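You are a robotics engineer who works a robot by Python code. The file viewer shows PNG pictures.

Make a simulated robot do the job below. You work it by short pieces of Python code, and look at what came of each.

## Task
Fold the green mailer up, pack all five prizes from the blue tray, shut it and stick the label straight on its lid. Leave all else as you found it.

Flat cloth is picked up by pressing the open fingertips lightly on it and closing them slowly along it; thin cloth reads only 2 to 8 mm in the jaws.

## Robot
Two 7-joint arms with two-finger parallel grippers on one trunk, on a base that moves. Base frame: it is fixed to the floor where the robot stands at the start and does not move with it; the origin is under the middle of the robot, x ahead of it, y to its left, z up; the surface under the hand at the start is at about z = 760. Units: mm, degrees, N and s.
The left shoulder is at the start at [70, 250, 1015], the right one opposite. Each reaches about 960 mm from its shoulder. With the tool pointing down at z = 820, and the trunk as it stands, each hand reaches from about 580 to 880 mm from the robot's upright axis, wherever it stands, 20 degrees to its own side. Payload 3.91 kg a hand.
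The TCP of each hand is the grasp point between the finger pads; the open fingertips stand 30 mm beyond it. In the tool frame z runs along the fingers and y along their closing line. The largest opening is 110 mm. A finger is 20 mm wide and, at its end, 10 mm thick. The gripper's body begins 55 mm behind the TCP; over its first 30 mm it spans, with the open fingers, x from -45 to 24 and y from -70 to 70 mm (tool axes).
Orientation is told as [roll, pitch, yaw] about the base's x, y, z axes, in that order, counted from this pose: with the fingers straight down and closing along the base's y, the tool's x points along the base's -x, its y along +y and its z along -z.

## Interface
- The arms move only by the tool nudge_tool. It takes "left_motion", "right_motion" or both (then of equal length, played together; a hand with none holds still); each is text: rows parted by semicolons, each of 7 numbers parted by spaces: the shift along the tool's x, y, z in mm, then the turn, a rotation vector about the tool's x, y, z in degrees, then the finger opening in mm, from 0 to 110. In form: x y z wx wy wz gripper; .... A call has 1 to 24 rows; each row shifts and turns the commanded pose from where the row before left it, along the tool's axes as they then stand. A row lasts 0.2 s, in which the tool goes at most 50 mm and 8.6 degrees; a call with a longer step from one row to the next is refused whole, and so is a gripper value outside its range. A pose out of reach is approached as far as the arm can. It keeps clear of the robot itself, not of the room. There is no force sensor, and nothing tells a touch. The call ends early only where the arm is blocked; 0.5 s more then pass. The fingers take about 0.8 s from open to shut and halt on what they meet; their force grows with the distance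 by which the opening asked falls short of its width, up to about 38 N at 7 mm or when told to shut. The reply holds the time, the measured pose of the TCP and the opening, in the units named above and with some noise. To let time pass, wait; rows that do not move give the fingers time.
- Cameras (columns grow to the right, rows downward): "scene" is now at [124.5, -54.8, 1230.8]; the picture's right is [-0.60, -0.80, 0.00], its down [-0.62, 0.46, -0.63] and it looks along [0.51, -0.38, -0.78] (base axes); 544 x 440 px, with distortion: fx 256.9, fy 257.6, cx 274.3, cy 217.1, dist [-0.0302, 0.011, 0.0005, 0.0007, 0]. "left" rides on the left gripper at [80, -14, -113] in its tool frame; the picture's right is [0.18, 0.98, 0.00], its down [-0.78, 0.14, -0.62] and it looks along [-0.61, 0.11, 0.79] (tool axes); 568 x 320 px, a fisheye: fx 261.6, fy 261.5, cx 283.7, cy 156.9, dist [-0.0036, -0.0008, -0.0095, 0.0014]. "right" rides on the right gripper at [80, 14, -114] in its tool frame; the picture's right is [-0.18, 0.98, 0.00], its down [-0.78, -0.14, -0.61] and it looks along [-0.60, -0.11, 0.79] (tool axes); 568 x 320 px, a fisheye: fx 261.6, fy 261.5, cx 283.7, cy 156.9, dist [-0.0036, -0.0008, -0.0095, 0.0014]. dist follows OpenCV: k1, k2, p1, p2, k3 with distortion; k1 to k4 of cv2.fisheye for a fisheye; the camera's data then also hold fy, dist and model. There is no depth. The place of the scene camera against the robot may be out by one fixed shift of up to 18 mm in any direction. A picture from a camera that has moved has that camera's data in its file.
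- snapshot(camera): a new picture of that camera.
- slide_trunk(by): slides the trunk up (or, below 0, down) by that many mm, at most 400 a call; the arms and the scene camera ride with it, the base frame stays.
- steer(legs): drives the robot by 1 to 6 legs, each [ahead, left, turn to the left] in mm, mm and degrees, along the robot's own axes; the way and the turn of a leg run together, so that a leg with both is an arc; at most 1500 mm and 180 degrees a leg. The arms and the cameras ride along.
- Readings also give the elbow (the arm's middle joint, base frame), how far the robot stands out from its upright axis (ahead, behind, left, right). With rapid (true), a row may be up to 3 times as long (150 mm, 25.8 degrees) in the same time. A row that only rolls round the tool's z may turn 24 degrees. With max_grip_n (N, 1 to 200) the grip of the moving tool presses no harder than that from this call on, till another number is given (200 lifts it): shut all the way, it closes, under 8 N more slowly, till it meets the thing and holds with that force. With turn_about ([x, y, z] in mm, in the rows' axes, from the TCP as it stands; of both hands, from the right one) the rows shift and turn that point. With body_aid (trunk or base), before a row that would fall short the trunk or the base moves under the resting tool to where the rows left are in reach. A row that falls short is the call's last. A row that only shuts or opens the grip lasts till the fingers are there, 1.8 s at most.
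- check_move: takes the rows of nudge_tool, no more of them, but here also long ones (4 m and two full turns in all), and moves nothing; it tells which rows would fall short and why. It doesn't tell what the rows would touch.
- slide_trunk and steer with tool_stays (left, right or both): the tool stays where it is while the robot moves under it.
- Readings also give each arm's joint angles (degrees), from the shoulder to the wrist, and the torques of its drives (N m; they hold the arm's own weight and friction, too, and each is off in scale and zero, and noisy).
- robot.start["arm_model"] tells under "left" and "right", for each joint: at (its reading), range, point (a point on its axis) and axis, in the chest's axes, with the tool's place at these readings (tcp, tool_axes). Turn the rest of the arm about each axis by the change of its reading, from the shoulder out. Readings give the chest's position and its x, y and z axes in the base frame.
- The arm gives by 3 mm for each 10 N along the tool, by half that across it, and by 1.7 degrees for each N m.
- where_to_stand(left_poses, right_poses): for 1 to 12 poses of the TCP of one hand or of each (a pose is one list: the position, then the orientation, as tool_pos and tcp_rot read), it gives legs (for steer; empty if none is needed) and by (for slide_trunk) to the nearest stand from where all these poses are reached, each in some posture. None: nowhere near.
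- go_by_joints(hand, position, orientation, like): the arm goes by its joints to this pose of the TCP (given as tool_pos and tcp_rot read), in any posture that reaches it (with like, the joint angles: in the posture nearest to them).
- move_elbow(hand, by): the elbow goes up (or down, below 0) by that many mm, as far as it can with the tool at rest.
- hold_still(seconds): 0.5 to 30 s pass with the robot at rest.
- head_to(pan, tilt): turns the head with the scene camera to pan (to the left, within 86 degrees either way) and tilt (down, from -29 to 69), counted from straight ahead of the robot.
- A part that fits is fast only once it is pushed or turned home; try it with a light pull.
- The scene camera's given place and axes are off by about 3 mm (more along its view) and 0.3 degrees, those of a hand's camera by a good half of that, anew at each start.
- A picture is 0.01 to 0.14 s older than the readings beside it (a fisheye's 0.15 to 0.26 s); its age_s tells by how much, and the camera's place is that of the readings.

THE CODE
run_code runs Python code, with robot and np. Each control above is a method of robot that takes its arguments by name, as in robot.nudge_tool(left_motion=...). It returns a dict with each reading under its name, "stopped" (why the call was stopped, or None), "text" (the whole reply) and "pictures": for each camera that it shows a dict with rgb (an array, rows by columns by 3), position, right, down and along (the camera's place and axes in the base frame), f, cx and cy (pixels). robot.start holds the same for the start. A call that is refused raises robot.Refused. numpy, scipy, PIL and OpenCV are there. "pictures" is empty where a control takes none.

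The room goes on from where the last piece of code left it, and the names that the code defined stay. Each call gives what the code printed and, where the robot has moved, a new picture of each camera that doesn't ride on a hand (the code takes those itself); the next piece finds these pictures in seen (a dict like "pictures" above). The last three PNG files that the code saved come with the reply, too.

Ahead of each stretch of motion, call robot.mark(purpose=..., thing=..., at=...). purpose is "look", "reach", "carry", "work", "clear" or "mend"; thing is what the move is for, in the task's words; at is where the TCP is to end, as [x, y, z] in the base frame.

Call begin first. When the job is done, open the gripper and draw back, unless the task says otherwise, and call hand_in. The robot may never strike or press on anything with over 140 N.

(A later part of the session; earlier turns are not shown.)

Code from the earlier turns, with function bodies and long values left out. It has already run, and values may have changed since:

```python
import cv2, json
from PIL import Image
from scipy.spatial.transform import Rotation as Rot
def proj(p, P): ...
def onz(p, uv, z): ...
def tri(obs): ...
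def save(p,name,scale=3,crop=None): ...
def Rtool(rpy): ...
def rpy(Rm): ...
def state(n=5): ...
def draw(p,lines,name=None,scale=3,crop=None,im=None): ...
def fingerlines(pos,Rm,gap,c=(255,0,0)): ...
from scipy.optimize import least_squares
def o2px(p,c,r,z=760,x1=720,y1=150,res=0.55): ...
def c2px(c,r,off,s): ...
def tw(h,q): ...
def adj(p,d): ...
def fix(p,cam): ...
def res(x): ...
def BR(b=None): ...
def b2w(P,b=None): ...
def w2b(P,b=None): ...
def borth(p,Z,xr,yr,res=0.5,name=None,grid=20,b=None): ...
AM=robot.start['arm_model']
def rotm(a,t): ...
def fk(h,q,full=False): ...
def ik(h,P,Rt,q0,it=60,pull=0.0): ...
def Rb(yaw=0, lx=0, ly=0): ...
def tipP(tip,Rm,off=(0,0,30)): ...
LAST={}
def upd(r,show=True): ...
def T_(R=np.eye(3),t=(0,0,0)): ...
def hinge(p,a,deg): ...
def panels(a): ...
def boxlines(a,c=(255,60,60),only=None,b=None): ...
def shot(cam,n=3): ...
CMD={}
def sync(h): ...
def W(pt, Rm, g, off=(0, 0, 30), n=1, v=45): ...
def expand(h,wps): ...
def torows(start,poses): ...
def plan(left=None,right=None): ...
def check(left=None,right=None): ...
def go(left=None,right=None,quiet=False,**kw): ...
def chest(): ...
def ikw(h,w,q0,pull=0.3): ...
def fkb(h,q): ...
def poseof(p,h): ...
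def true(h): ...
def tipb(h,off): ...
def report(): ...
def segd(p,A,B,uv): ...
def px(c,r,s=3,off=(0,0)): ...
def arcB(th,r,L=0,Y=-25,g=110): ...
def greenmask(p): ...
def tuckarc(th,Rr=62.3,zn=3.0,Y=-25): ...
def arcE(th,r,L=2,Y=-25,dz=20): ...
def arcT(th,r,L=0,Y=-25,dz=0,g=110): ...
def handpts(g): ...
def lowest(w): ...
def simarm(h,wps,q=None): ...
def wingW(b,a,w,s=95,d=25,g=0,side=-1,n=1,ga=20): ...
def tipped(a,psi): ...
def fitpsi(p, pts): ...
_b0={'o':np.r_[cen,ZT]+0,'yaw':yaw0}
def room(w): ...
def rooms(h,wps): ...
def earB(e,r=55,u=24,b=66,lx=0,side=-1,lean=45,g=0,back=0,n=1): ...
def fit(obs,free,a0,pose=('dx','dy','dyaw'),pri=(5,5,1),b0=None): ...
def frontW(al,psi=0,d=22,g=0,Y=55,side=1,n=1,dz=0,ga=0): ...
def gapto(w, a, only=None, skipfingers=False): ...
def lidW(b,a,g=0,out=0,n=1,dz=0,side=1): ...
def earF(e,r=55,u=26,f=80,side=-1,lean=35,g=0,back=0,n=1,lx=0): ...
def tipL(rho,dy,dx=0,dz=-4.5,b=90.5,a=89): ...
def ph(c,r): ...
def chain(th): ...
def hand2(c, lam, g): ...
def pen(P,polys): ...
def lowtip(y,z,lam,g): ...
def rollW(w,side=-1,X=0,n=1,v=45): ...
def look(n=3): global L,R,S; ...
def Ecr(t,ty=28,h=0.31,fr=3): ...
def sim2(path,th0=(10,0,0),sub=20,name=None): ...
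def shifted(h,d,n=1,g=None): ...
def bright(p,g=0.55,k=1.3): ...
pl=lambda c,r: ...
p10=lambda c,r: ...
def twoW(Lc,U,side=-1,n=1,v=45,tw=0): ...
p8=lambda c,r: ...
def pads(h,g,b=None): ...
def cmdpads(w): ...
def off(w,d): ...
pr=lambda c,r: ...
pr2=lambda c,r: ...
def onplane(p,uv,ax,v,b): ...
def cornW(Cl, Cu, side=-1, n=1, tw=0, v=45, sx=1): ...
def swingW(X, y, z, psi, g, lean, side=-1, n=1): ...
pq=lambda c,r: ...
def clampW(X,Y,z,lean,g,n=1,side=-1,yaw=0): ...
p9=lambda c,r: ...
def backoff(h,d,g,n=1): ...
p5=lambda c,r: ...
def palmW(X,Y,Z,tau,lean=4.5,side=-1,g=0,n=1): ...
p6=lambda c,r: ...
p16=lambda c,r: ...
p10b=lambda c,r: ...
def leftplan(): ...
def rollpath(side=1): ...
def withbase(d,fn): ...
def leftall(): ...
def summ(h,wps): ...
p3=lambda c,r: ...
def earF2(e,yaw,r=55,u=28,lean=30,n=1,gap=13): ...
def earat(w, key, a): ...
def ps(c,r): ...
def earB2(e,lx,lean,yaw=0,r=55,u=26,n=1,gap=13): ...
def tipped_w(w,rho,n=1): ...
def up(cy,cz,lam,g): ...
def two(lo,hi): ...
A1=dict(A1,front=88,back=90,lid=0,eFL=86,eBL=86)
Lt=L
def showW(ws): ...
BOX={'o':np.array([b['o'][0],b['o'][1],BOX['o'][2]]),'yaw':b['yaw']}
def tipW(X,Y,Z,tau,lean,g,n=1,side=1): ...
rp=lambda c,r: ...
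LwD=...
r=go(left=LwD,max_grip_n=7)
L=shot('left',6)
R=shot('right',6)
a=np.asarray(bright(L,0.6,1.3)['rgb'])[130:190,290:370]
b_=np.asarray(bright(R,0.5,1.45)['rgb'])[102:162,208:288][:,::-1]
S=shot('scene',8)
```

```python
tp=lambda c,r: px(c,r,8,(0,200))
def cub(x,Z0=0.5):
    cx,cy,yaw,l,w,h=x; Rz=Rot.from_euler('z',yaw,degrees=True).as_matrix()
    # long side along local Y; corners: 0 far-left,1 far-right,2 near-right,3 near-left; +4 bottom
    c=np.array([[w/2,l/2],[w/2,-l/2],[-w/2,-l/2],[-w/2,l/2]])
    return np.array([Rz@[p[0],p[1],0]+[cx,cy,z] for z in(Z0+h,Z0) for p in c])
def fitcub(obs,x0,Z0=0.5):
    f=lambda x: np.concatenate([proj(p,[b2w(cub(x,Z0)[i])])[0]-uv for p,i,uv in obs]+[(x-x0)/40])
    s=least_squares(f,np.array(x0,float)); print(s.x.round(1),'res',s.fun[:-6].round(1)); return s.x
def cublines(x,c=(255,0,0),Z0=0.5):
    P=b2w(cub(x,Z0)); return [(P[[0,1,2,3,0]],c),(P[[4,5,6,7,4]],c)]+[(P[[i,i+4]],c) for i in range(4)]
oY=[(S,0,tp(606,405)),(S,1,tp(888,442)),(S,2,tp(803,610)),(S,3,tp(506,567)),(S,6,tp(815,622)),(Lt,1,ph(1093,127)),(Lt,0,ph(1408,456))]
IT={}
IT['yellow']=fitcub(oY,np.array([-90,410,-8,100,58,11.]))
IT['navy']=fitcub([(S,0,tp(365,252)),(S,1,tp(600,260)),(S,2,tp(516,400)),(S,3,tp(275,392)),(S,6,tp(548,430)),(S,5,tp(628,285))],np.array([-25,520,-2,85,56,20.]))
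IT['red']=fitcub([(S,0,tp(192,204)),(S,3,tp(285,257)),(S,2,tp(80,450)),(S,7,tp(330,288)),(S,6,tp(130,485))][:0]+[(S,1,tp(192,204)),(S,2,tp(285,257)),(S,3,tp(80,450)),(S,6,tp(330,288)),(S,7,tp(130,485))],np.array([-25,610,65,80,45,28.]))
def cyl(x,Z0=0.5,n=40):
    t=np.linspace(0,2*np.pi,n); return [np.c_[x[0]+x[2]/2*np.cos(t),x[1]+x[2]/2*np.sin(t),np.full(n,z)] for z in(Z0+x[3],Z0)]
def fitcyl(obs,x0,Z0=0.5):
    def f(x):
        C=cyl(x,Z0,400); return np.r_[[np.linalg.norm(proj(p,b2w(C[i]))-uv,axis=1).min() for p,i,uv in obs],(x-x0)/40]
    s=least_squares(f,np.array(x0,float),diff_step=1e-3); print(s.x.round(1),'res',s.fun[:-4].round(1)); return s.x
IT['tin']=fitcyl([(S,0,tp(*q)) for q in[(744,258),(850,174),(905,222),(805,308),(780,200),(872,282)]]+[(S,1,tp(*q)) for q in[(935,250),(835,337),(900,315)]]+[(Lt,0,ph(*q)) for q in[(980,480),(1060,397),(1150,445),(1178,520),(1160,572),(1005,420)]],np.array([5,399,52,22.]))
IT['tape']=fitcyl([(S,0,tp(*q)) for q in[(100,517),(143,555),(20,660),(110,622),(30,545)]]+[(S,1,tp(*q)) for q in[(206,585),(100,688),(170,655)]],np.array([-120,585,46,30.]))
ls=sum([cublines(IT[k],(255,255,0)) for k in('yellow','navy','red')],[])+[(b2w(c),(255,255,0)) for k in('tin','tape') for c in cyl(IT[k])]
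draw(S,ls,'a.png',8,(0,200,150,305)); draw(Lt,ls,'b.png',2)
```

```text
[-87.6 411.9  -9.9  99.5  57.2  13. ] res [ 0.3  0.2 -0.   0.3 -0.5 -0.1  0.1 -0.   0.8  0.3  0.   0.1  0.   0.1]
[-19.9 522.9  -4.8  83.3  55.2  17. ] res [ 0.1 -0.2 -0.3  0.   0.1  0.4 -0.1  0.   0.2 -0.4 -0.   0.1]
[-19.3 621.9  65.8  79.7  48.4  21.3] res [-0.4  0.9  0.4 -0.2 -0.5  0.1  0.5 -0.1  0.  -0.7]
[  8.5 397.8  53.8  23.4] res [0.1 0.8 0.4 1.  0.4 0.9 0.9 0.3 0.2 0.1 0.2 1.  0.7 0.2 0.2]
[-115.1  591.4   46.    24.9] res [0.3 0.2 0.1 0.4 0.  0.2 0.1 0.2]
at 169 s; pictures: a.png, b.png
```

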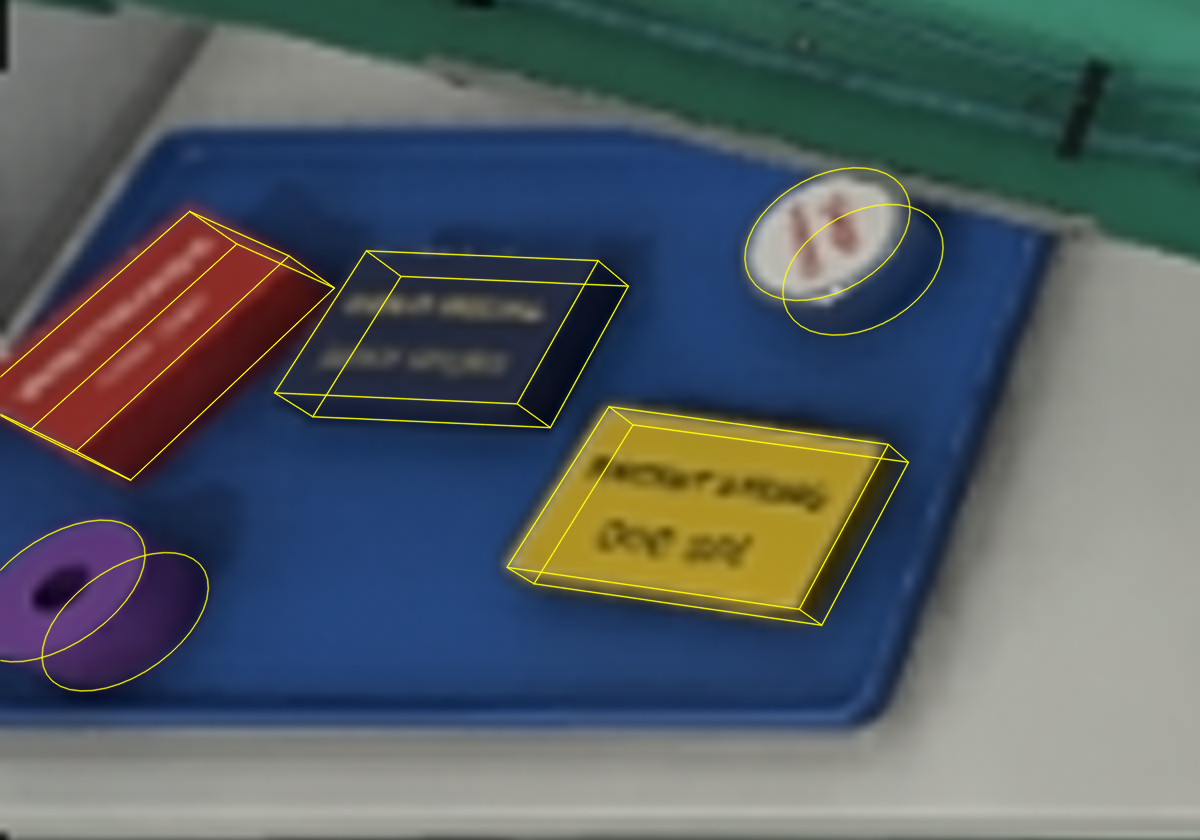

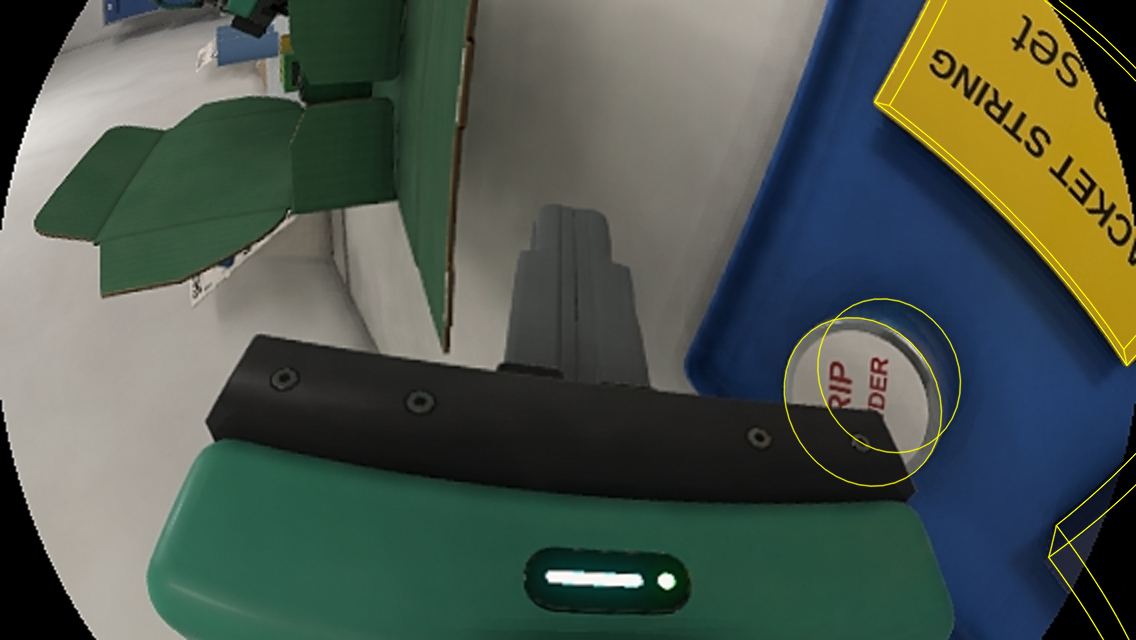

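```python
A1.update(oL=90,sL=85,iL=95,eFL=90,eBL=90)
def wl(ws,h,only=None):
    out=simarm(h,ws); P=expand(h,ws)
    for (i,q,e,el,lo),p in zip(out,P): print(i,q,'err',e,'elb',el,'low',lo)
Rel=[backoff('right',0,24),off(backoff('right',75,30),(0,0,5))]
pre=wingW(87.6,88.5,5,s=112,d=38,g=30,side=-1,ga=70); pre2=dict(pre,P=pre['P']-pre['R'][:,2]*55)
test=Rel+[W([-10,-170,190],Rb(35,-12,-10),30),pre2,pre]+[wingW(87.6,88.5,w,s=112,d=38,g=0,side=-1,ga=70) for w in(35,65,95)]+[wingW(88,a_,95,s=112,d=38,g=0,side=-1,ga=70) for a_ in(100,115,130,140)]
showW(test); wl(test,'right')
```

```text
 tip [   6.3 -119.2   13. ] z [ 0.47 -0.01 -0.88] x [-0.88  0.01 -0.47] g 24 n 1
 tip [ -28.9 -118.8   84.2] z [ 0.47 -0.01 -0.88] x [-0.88  0.01 -0.47] g 30 n 1
 tip [ -10. -170.  190.] z [ 0.21  0.17 -0.96] x [-0.8  -0.54 -0.27] g 30.0 n 1
 tip [  81.4 -168.6  236.4] z [ 0.01  0.34 -0.94] x [-0.09 -0.94 -0.34] g 30.0 n 1
 tip [  81.7 -149.9  184.7] z [ 0.01  0.34 -0.94] x [-0.09 -0.94 -0.34] g 30.0 n 1
 tip [  63.2 -143.1  185.2] z [ 0.17  0.28 -0.94] x [-0.55 -0.77 -0.33] g 0.0 n 1
 tip [  50.6 -128.1  185.5] z [ 0.29  0.14 -0.95] x [-0.86 -0.4  -0.32] g 0.0 n 1
 tip [  47.2 -108.7  185.6] z [ 0.32 -0.03 -0.95] x [-0.94  0.08 -0.32] g 0.0 n 1
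 tip [  24.8 -108.7  176.4] z [ 0.5  -0.03 -0.87] x [-0.86  0.08 -0.5 ] g 0.0 n 1
 tip [  -0.1 -108.7  158.2] z [ 0.71 -0.03 -0.71] x [-0.7   0.08 -0.71] g 0.0 n 1
 tip [ -19.4 -108.7  134.1] z [ 0.87 -0.03 -0.5 ] x [-0.5   0.08 -0.86] g 0.0 n 1
 tip [ -28.6 -108.7  115.6] z [ 0.94 -0.03 -0.34] x [-0.34  0.08 -0.94] g 0.0 n 1
0 [ 68.  30. -97. 116.  36. -82.  91.] err 0.0 elb [-138. -482.  265.] low 8
1 [ 70.  30. -96. 121.  39. -86.  93.] err 0.0 elb [-134. -486.  281.] low 44
2 [ 74.  31. -95. 126.  43. -89.  95.] err 0.0 elb [-127. -487.  305.] low 80
3 [ 77.  34. -94. 126.  50. -85.  86.] err 0.0 elb [-134. -508.  328.] low 101
4 [ 81.  37. -93. 126.  57. -82.  76.] err 0.0 elb [-142. -526.  349.] low 122
5 [ 83.  40. -91. 125.  64. -79.  65.] err 0.0 elb [-152. -541.  367.] low 144
6 [ 86.  42. -90. 124.  72. -78.  54.] err 0.0 elb [-160. -553.  383.] low 166
7 [ 88.  44. -88. 122.  80. -79.  43.] err 0.0 elb [-167. -561.  396.] low 187
8 [ 88.  44. -87. 119.  83. -77.  32.] err 0.0 elb [-168. -562.  397.] low 193
9 [ 89.  44. -87. 116.  86. -76.  22.] err 0.0 elb [-168. -561.  398.] low 200
10 [ 89.  43. -86. 113.  89. -76.  11.] err 0.0 elb [-166. -559.  398.] low 206
11 [ 89.  43. -85. 109.  92. -76.   1.] err 0.0 elb [-162. -556.  399.] low 213
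12 [ 89.  42. -84. 105.  95. -77.  -9.] err 0.0 elb [-158. -551.  399.] low 219
13 [ 89.  40. -83. 101.  98. -78. -20.] err 0.0 elb [-152. -544.  399.] low 226
14 [ 89.  39. -82.  97. 101. -80. -30.] err 0.0 elb [-145. -535.  399.] low 232
15 [ 87.  38. -83.  97.  99. -78. -29.] err 0.0 elb [-141. -530.  387.] low 206
16 [ 85.  37. -85.  96.  97. -76. -29.] err 0.0 elb [-138. -524.  376.] low 181
17 [ 85.  38. -85.  99.  94. -74. -19.] err 0.0 elb [-141. -529.  378.] low 181
18 [ 86.  38. -86. 102.  92. -73.  -9.] err 0.0 elb [-143. -532.  381.] low 181
19 [ 86.  39. -87. 105.  89. -72.   1.] err 0.0 elb [-144. -534.  384.] low 181
20 [ 87.  39. -88. 107.  85. -72.  11.] err 0.0 elb [-144. -534.  387.] low 182
21 [ 87.  38. -88. 109.  82. -73.  22.] err 0.0 elb [-142. -531.  389.] low 182
22 [ 88.  37. -89. 110.  79. -74.  32.] err 0.0 elb [-138. -526.  392.] low 182
23 [ 88.  36. -89. 111.  77. -75.  42.] err 0.0 elb [-133. -520.  394.] low 182
24 [ 89.  35. -90. 112.  75. -77.  52.] err 0.0 elb [-128. -512.  396.] low 182
25 [ 89.  33. -90. 112.  73. -80.  61.] err 0.0 elb [-121. -501.  397.] low 182
26 [ 89.  31. -90. 112.  72. -83.  70.] err 0.0 elb [-114. -490.  398.] low 182
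27 [ 89.  29. -91. 111.  71. -85.  78.] err 0.0 elb [-107. -478.  399.] low 182
28 [ 90.  27. -92. 110.  71. -87.  87.] err 0.0 elb [-100. -464.  406.] low 182
29 [ 91.  28. -94. 115.  65. -86.  92.] err 0.0 elb [-102. -469.  409.] low 177
30 [ 91.  28. -97. 120.  58. -86.  98.] err 0.0 elb [-103. -470.  410.] low 171
31 [  91.   27. -102.  125.   48.  -87.  106.] err 0.0 elb [-101. -466.  409.] low 161
32 [  92.   25. -108.  129.   37.  -90.  114.] err 0.0 elb [ -96. -455.  409.] low 151
33 [  92.   22. -115.  132.   27.  -94.  122.] err 0.0 elb [ -87. -435.  410.] low 138
34 [  92.   18. -123.  132.   18. -100.  129.] err 0.0 elb [ -78. -410.  404.] low 107
35 [  90.   15. -127.  132.   11. -104.  133.] err 0.1 elb [ -73. -393.  391.] low 83
36 [  86.   14. -129.  131.    4. -109.  133.] err 0.1 elb [ -73. -387.  365.] low 60
at 169 s; pictures: none, as the robot has not moved
```

```python
print('wall in box frame',w2b(b2w([[-200,656,0],[0,656,0],[300,656,0]],_b0)).round(0))
for uv in [tp(210,28),tp(110,165),tp(10,320)]: print('table edge at wall',w2b(onz(S,uv,BOX['o'][2]-2)[0]).round(0))
def wallgap(w): return 656-w2b(w['P']+handpts(w['g'])@w['R'].T,_b0)[:,1].max()
def pk(X,Y,Z,yaw,g,pitch=0,roll=0,n=1,v=45):
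    # yaw about the vertical; pitch>0 leans the hand's top towards its camera side; tip centre at X,Y,Z
    return W([X,Y,Z],Rb(yaw)@rotm([0,1,0],-np.radians(pitch))@rotm([1,0,0],np.radians(roll)),g,n=n,v=v)
up0=[backoff('left',0,24),off(backoff('left',70,30),(0,0,12))]
def tryp(name,w):
    ws=up0+[dict(w,P=w['P']+[0,0,110]),w]
    out=simarm('left',ws); o=out[-1]; print(name,o[1],'err',max(x[2] for x in out),'elb b0Y',w2b(b2w(o[3]),_b0).round(0),'max',max(w2b(b2w(x[3]),_b0)[1] for x in out).round(),'wall',round(wallgap(w)))
for yaw in(-99.9,80.1): tryp(f'yellow {yaw}',pk(-87.6,411.9,5,yaw,80))
for yaw in(-94.8,85.2): tryp(f'navy {yaw}',pk(-19.9,522.9,5,yaw,80))
for yaw in(-24.2,65.8,155.8): tryp(f'red {yaw}',pk(-19.3,621.9,5,yaw,70 if yaw!=65.8 else 100))
for yaw in(0,45,90): tryp(f'tape {yaw}',pk(-115,591,5,yaw,70))
for yaw in(0,45,90): tryp(f'tin {yaw}',pk(8.5,397.8,5,yaw,75))
for yaw in(-90,0,90): tryp(f'place {yaw}',pk(5,-45,5,yaw,70))
print([AM['left']['range']])
```

```text
wall in box frame [[-173.  715.   -0.]
 [  27.  709.   -0.]
 [ 327.  699.   -0.]]
table edge at wall [129. 691.  -2.]
table edge at wall [ 65. 695.  -2.]
table edge at wall [ -0. 694.  -2.]
yellow -99.9 [  89.   83. -119.  116.   76.  -64.  -61.] err 0.0 elb b0Y [-382.  538.  390.] max 543.0 wall 192
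yellow 80.1 [  87.   83. -116.  116.   76.  -65.  119.] err 0.0 elb b0Y [-383.  538.  389.] max 543.0 wall 246
navy -94.8 [  91.   80. -118.   95.   88.  -63.  -78.] err 0.0 elb b0Y [-364.  535.  393.] max 542.0 wall 81
navy 85.2 [  89.   81. -116.   95.   87.  -63.  102.] err 0.0 elb b0Y [-365.  536.  391.] max 542.0 wall 137
red -24.2 [  91.   82. -118.   81.   95.  -63.  -24.] err 0.0 elb b0Y [-374.  538.  392.] max 543.0 wall 19
red 65.8 [  90.   82. -118.   81.   95.  -63.   66.] err 0.0 elb b0Y [-374.  538.  392.] max 543.0 wall 26
red 155.8 [  83.   82. -109.   81.   93.  -64.  156.] err 0.0 elb b0Y [-377.  538.  385.] max 543.0 wall 22
tape 0 [  93.   96. -119.   99.   85.  -64.    7.] err 0.0 elb b0Y [-470.  545.  390.] max 545.0 wall 60
tape 45 [  93.   96. -120.   99.   85.  -64.   52.] err 0.0 elb b0Y [-470.  545.  390.] max 545.0 wall 55
tape 90 [  92.   96. -119.   99.   85.  -64.   97.] err 0.0 elb b0Y [-470.  545.  390.] max 545.0 wall 73
tin 0 [  90.   70. -118.  102.   84.  -63.   36.] err 0.0 elb b0Y [-293.  512.  393.] max 522.0 wall 249
tin 45 [  90.   70. -117.  102.   84.  -64.   81.] err 0.0 elb b0Y [-294.  512.  391.] max 523.0 wall 244
tin 90 [  84.   71. -110.  102.   82.  -66.  126.] err 0.0 elb b0Y [-300.  515.  379.] max 524.0 wall 262
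place -90 [  91.   14. -118.   96.   87.  -62.   -5.] err 0.0 elb b0Y [-58. 224. 397.] max 395.0 wall 648
place 0 [  83.   18. -108.   96.   80.  -71.   84.] err 0.0 elb b0Y [-67. 245. 347.] max 395.0 wall 691
place 90 [  51.   16.  -68.   96.   53. -101.  161.] err 0.2 elb b0Y [-142.  237.  163.] max 395.0 wall 704
[[[-66.0, 170.0], [-23.0, 147.0], [-147.0, 147.0], [2.0, 144.0], [-164.0, 164.0], [-115.0, 115.0], [-172.0, 172.0]]]
at 169 s; pictures: none, as the robot has not moved
```

```python
LwE=[tipW(20,122.8,10,31,2,20,1),tipW(8,122.5,34,30,0,30,2)]
robot.mark(purpose='clear',thing='left wall of the green mailer',at=list(map(float,LwE[-1]['P'])))
r=go(left=LwE,max_grip_n=15)
look(5)
save(bright(L,0.65,1.25),'l.png',2.5); save(bright(R,0.55,1.4),'r.png',6,(400,50,568,260)); save(bright(L,0.65,1.25),'b.png',7,(230,30,400,160))
```

```text
t 170.7 rows 3
 left: tip [  6.  122.2  34.4] err [-2.3 -0.1  0.2] [-0.3 -0.6 -0.2] rd [-2.4  1.   1.1] gap 29.9 q [  91.   42. -124.  126.   36.  -68.  106.] tau [17.9 -0.5  8.3  4.7 -0.5 -0.1 -0. ] elb [-119.  448.  396.]
 right: tip [   6.4 -116.8   18.7] err [-0.1  2.4  5.6] [ 0.1 -0.2 -0.2] rd [-1.9  1.9  3.5] gap 9.2 q [ 68.  29. -97. 116.  36. -83.  92.] tau [15.2 -0.8  5.5  3.3  0.4  0.4 -0.1] elb [-134. -479.  265.]
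at 171 s; pictures: scene, l.png, r.png, b.png
```

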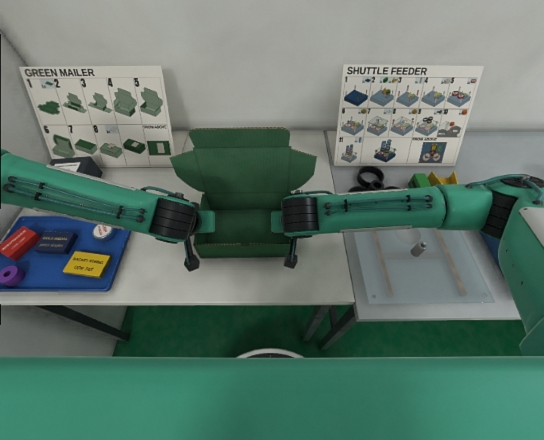

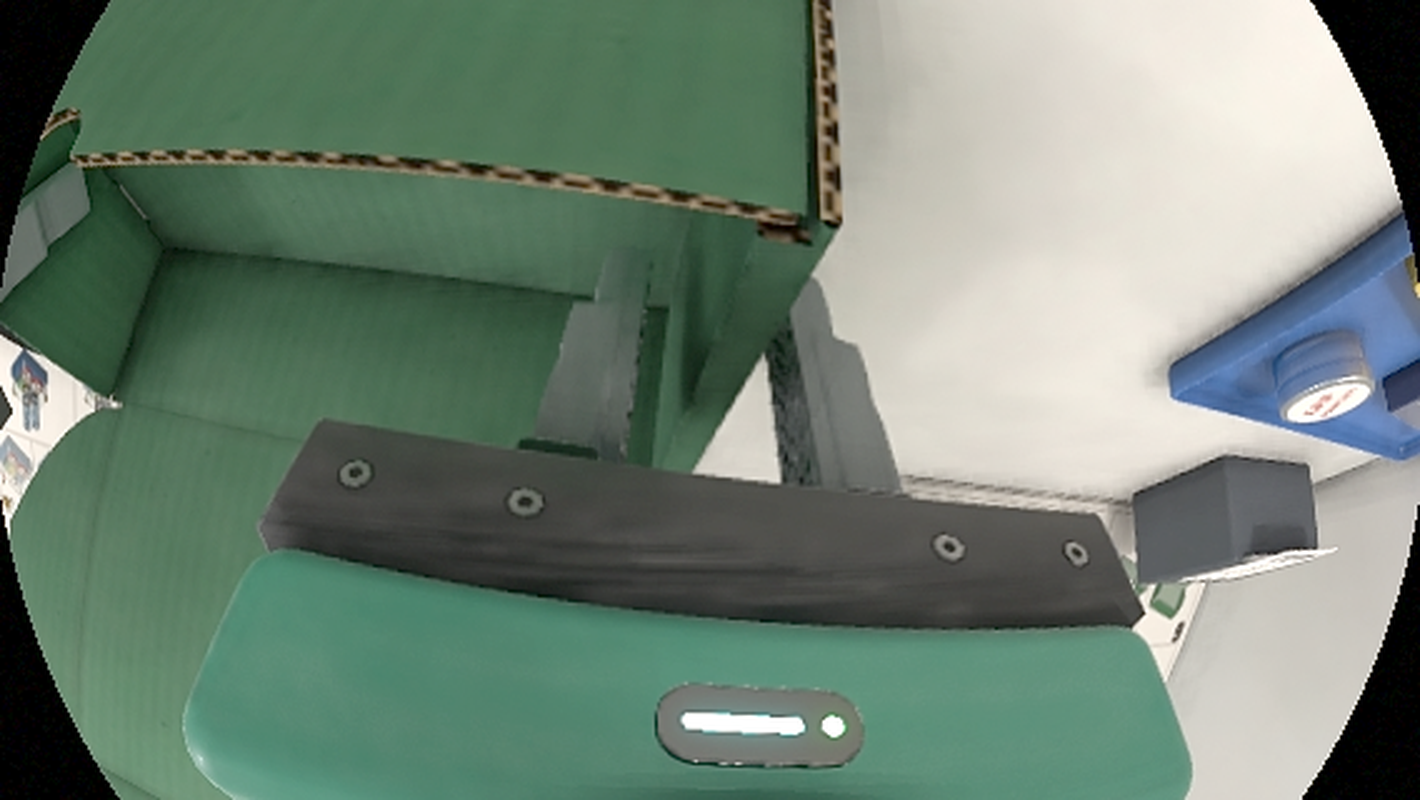

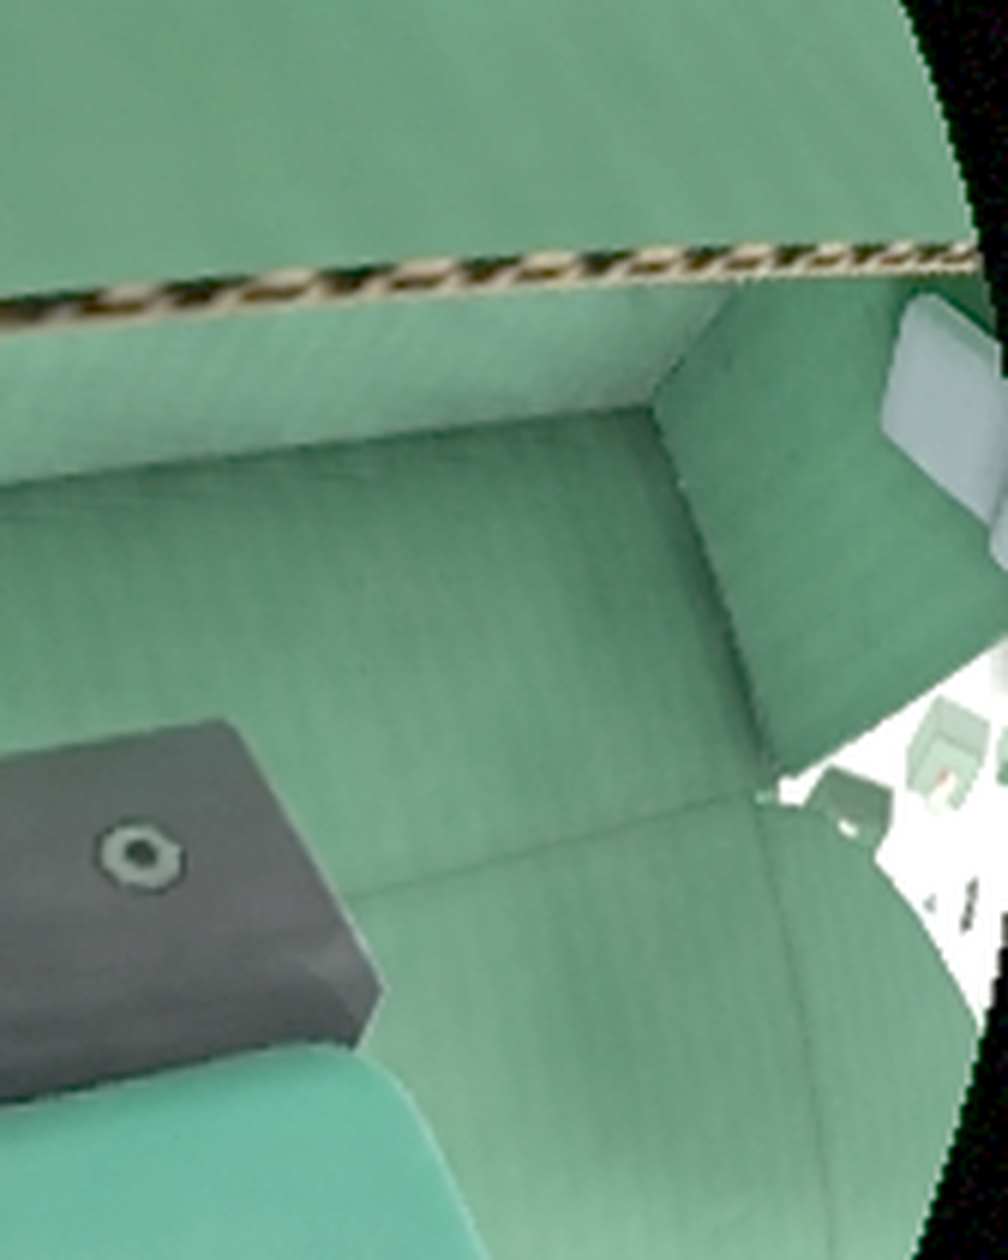

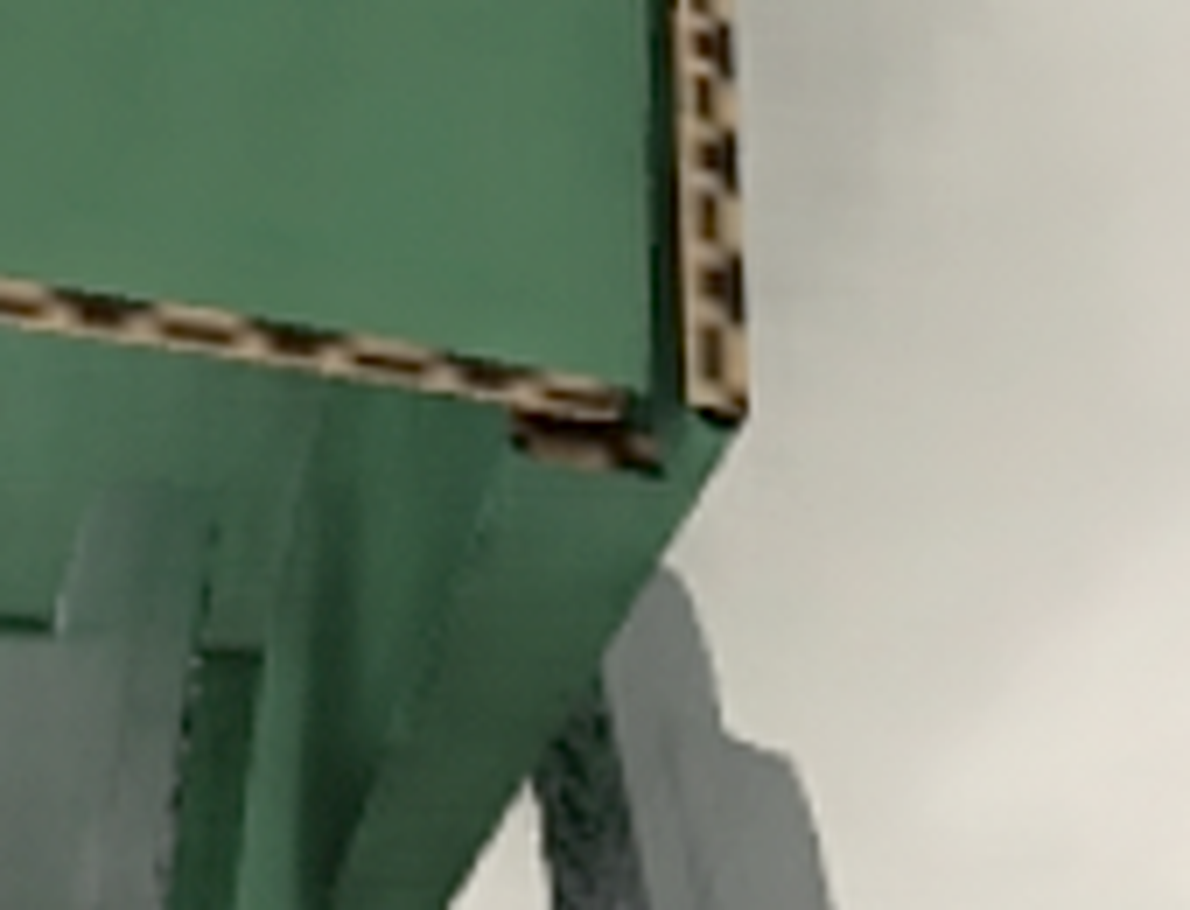

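```python
hovY=pk(-87.6,411.9,70,80.1,76)
LwF=[tipW(-14,122,82,24,0,30,1),pk(-40,190,112,18,45,16),pk(-75,350,108,62,70,5),hovY]
yR=w2b(CMD['right']['P']+CMD['right']['R']@[0,0,30])[1]+1.5
RwF=[tipW(8,yR,12,30,1,0,2,side=-1),tipW(12,yR,5,32,1.5,0,3,side=-1),tipW(12,yR,1.0,32,1.5,0,3,side=-1)]
summ('left',LwF); check(LwF,RwF)
print([gapto(p,A1,['lid','wL','tuck','front']) for p in expand('left',LwF)])
robot.mark(purpose='reach',thing='yellow RACKET STRING prize (right hand presses the right wall home)',at=list(map(float,hovY['P'])))
r=go(left=LwF,right=RwF,max_grip_n=7)
look(5); print(tipb('right',(20,0,-55)))
ls=sum([cublines(IT[k],(255,255,255)) for k in('yellow','navy','red')],[])+[(b2w(c),(255,255,255)) for k in('tin','tape') for c in cyl(IT[k])]
draw(L,ls,'l.png',3); save(bright(R,0.55,1.4),'r.png',2.5); save(S,'s.png',6,(160,170,330,280))
```

```text
elbow Y 403.0 542.0 err 0.0 q min [  93.   43. -120.  120.   45.  -79.   98.] max [ 102.   87. -116.  132.   81.  -69.  117.] step [2. 5. 2. 3. 7. 2. 3.]
14 rows: every row is in reach
[{}, {}, {}, {}, {}, {}, {}, {}, {}, {}, {}, {}, {}, {}]
t 174.9 rows 14
 left: tip [-87.3 411.9  65.2] err [-0.2  0.2 -4.8] [-0.5 -0.9  0.3] rd [-1.2  2.  -2.2] gap 76.3 q [ 101.   87. -122.  120.   80.  -71.  117.] tau [ 7.8 -4.7  9.6  2.7  0.1  0.1 -0. ] elb [-385.  609.  402.]
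 right: tip [  10.6 -117.7   14.8] err [-1.5 -0.3 13.7] [ 0.9 -0.2 -0.1] rd [-4.  2. 12.] gap 9.2 q [ 67.  29. -99. 116.  30. -83.  93.] tau [ 8.1 -1.  -0.8 -1.3  1.3  1.3 -0.1] elb [-135. -478.  260.]
[ -51.64 -116.86   76.05]
at 175 s; pictures: scene, l.png, r.png, s.png
```

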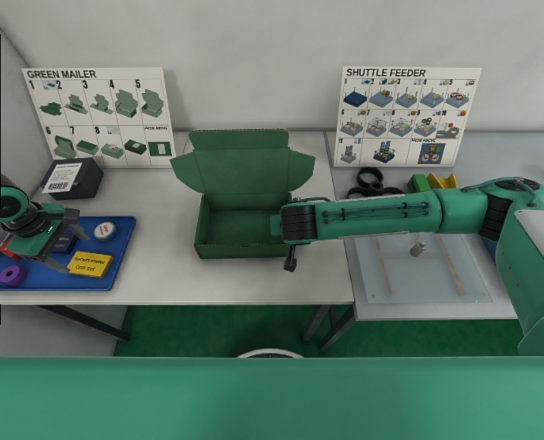

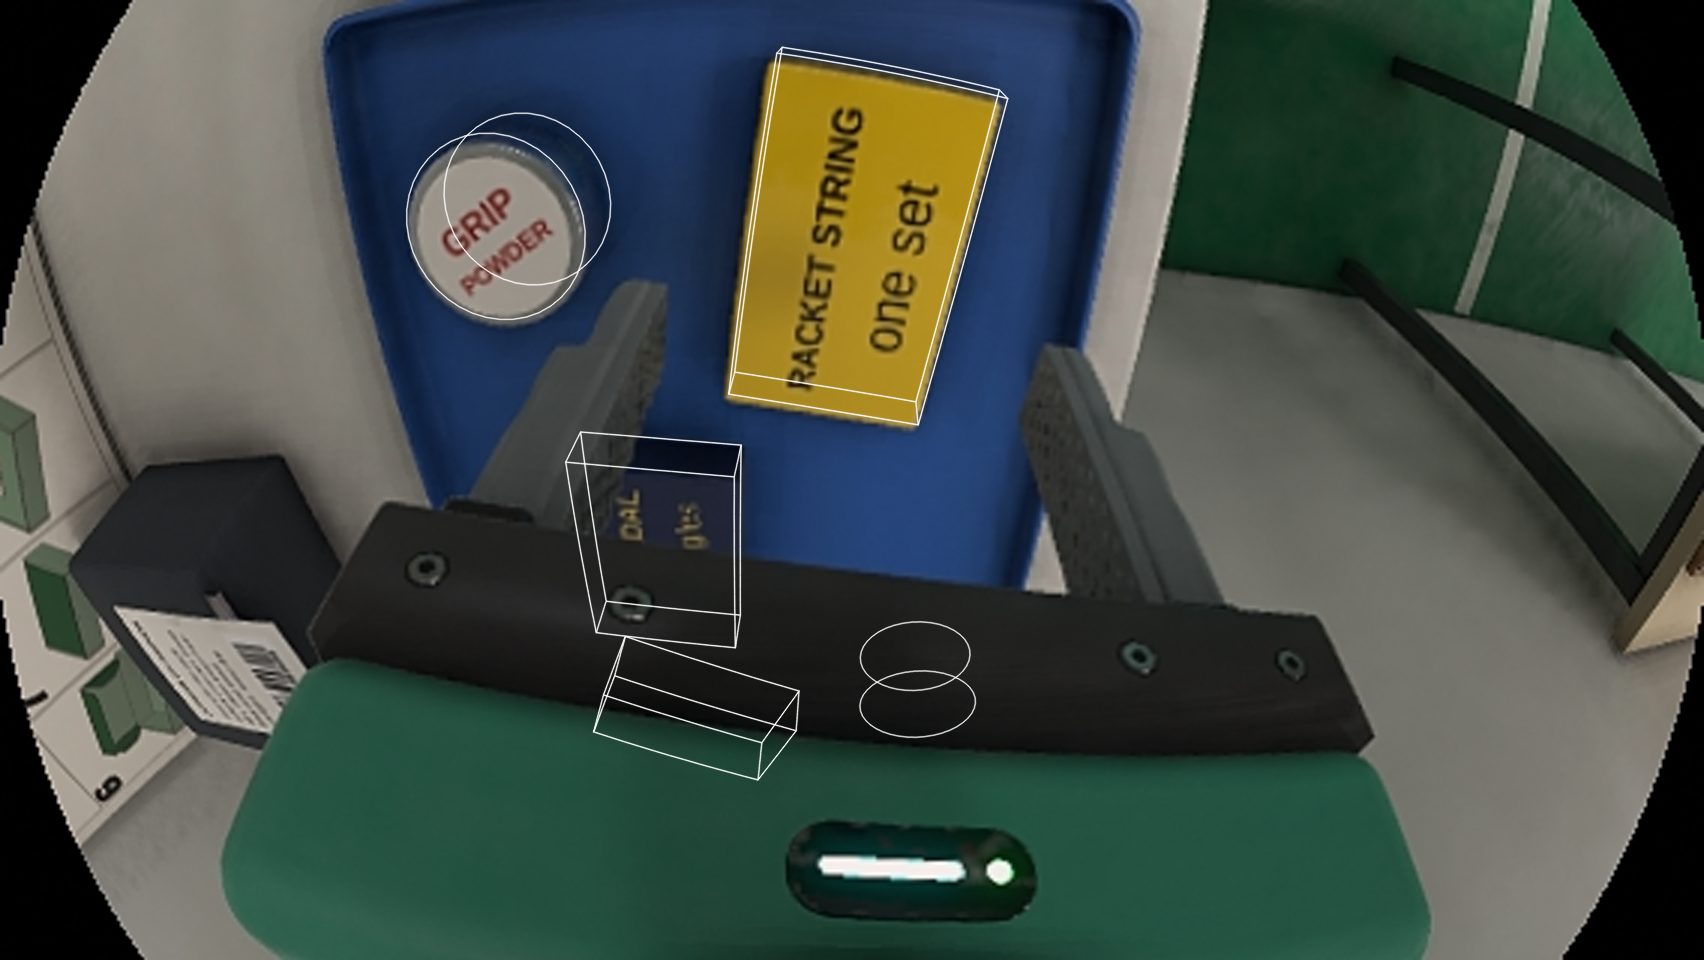

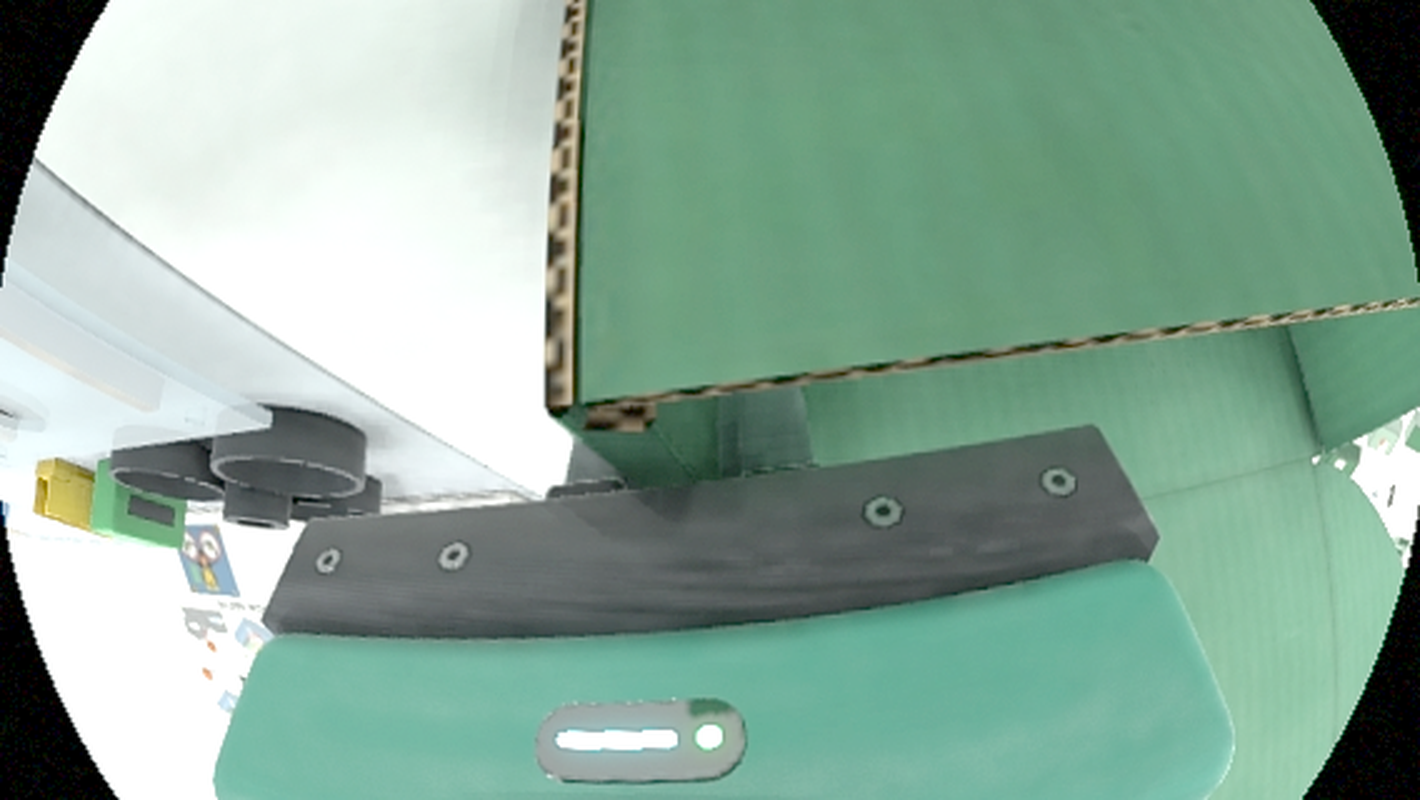

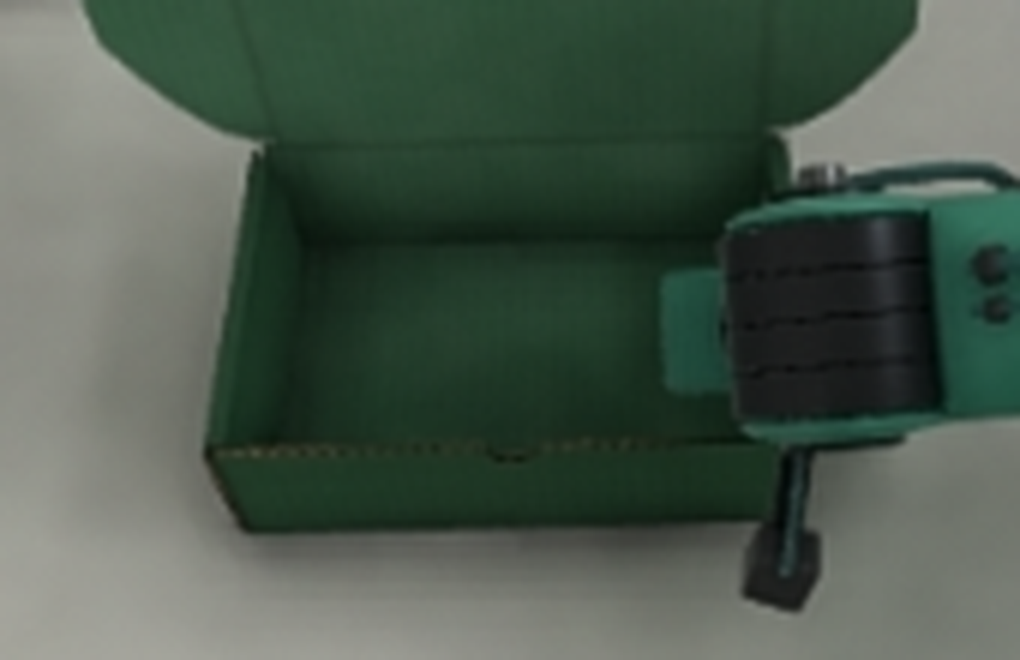

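```python
LY=L; p3=lambda c,r: px(c,r,3)
for i,q in enumerate([(725,398),(769,60),(1001,103),(917,428)]):
    ob=[(LY,p3(*q)),(S0_:=oY[i][0],oY[i][2])]
    X_,e=tri(ob); print(i,w2b(X_).round(1),np.round(e,1),'on 12:',w2b(onz(LY,p3(*q),BOX['o'][2]+12)[0]).round(1))
print(w2b(tri([(LY,p3(769,60)),(Lt,ph(1093,127))])[0]).round(1),w2b(tri([(LY,p3(725,398)),(Lt,ph(1408,456))])[0]).round(1))
Sx=oY[0][0]
print('navy top/bottom near-right',w2b(tri([(LY,p3(741,475)),(Sx,tp(516,400))])[0]).round(1),w2b(tri([(LY,p3(741,445)),(Sx,tp(548,430))])[0]).round(1))
print('tray corner far right / near right (rim)',w2b(tri([(LY,p3(1130,10)),(Sx,tp(878,718))])[0]).round(1))
save(bright(LY,0.7,1.2),'a.png',6,(110,0,390,200))
```

```text
0 [-49.6 458.   12.4] [0.1 0.1] on 12: [-49.5 458.4  12. ]
1 [-65.8 360.   10.7] [0.1 0.1] on 12: [-66. 360.  12.]
2 [-123.3  369.5    9.5] [0.5 0.5] on 12: [-123.1  369.5   12. ]
3 [-107.   466.7   13.3] [0.4 0.4] on 12: [-107.2  468.1   12. ]
[-67.5 359.3  17.2] [-50.9 455.2  16.6]
navy top/bottom near-right [-55.3 475.   27.9] [-50.9 485.2  -1.2]
tray corner far right / near right (rim) [-156.4  340.8    1.3]
at 175 s; pictures: a.png
```

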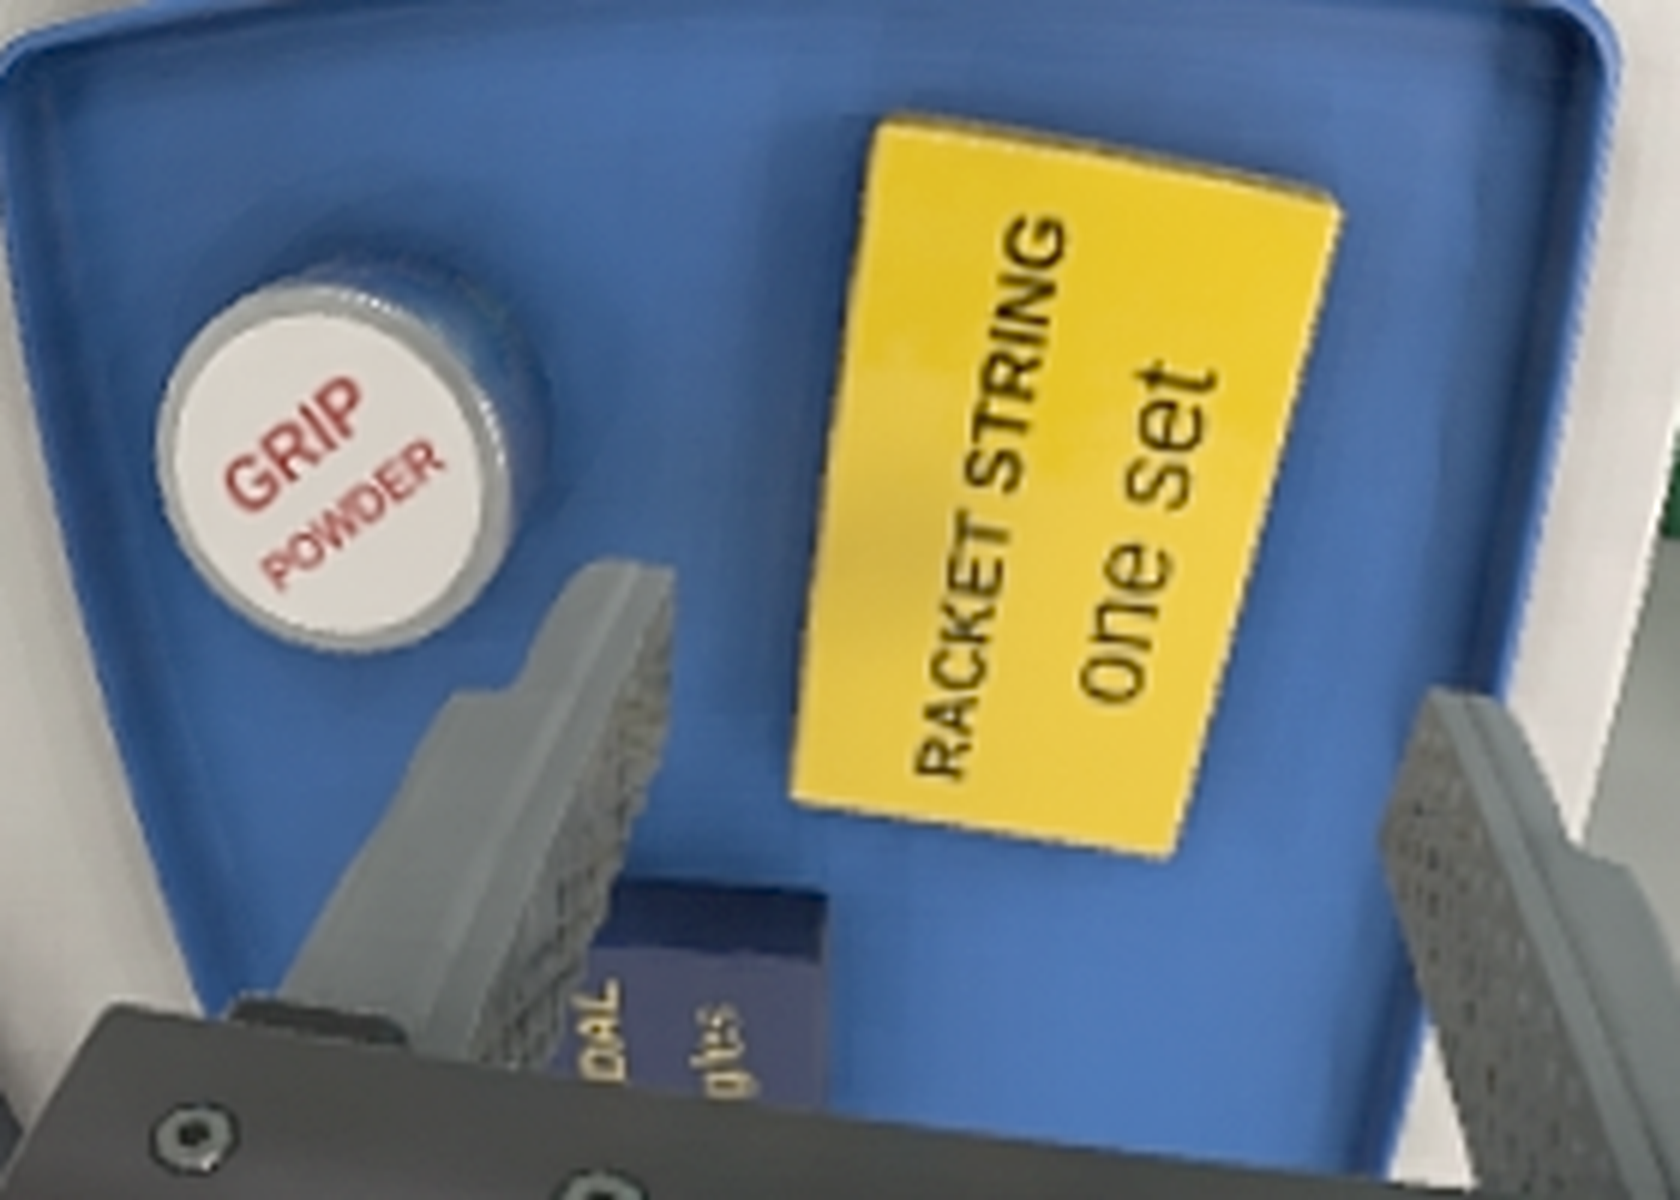

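```python
def grab(X,Y,Z,yaw,g,pitch=0,roll=0):
    return [pk(X,Y,Z+16,yaw,g,pitch,roll),pk(X,Y,Z+1,yaw,g,pitch,roll),pk(X,Y,Z,yaw,g,pitch,roll),pk(X,Y,Z,yaw,0,pitch,roll),pk(X,Y,Z,yaw,0,pitch,roll)]
LwG=grab(-86.3,413.5,6.5,80.5,72)
RwG=[tipW(11,yR-0.5,11,32,1,22,1,side=-1),tipW(2,yR-1,32,31,0,30,2,side=-1)]
robot.mark(purpose='reach',thing='yellow RACKET STRING prize',at=list(map(float,LwG[-1]['P'])))
r=go(left=LwG,right=RwG,max_grip_n=15)
look(5)
save(L,'l.png',2); save(bright(R,0.55,1.4),'r.png',2.5); save(bright(R,0.55,1.4),'b.png',7,(170,30,340,160))
```

```text
t 178.2 rows 6
 left: tip [-86.8 412.3   1.3] err [-0.8 -1.  -5.2] [-0.3 -0.6  0.1] rd [-0.1  1.6 -1.4] gap 56.5 q [  94.   83. -124.  116.   76.  -62.  119.] tau [ 9.2 -1.8  8.   3.4  0.   0.  -0.1] elb [-357.  603.  396.]
 right: tip [   1.4 -119.    36.1] err [-0.7 -0.3  4. ] [ 0.1 -0.3  0. ] rd [-0.9  1.3  2. ] gap 30.1 q [ 68.  30. -97. 119.  32. -85.  92.] tau [17.8  0.7  7.4  3.8 -0.5  0.   0. ] elb [-136. -489.  265.]
at 178 s; pictures: scene, l.png, r.png, b.png
```

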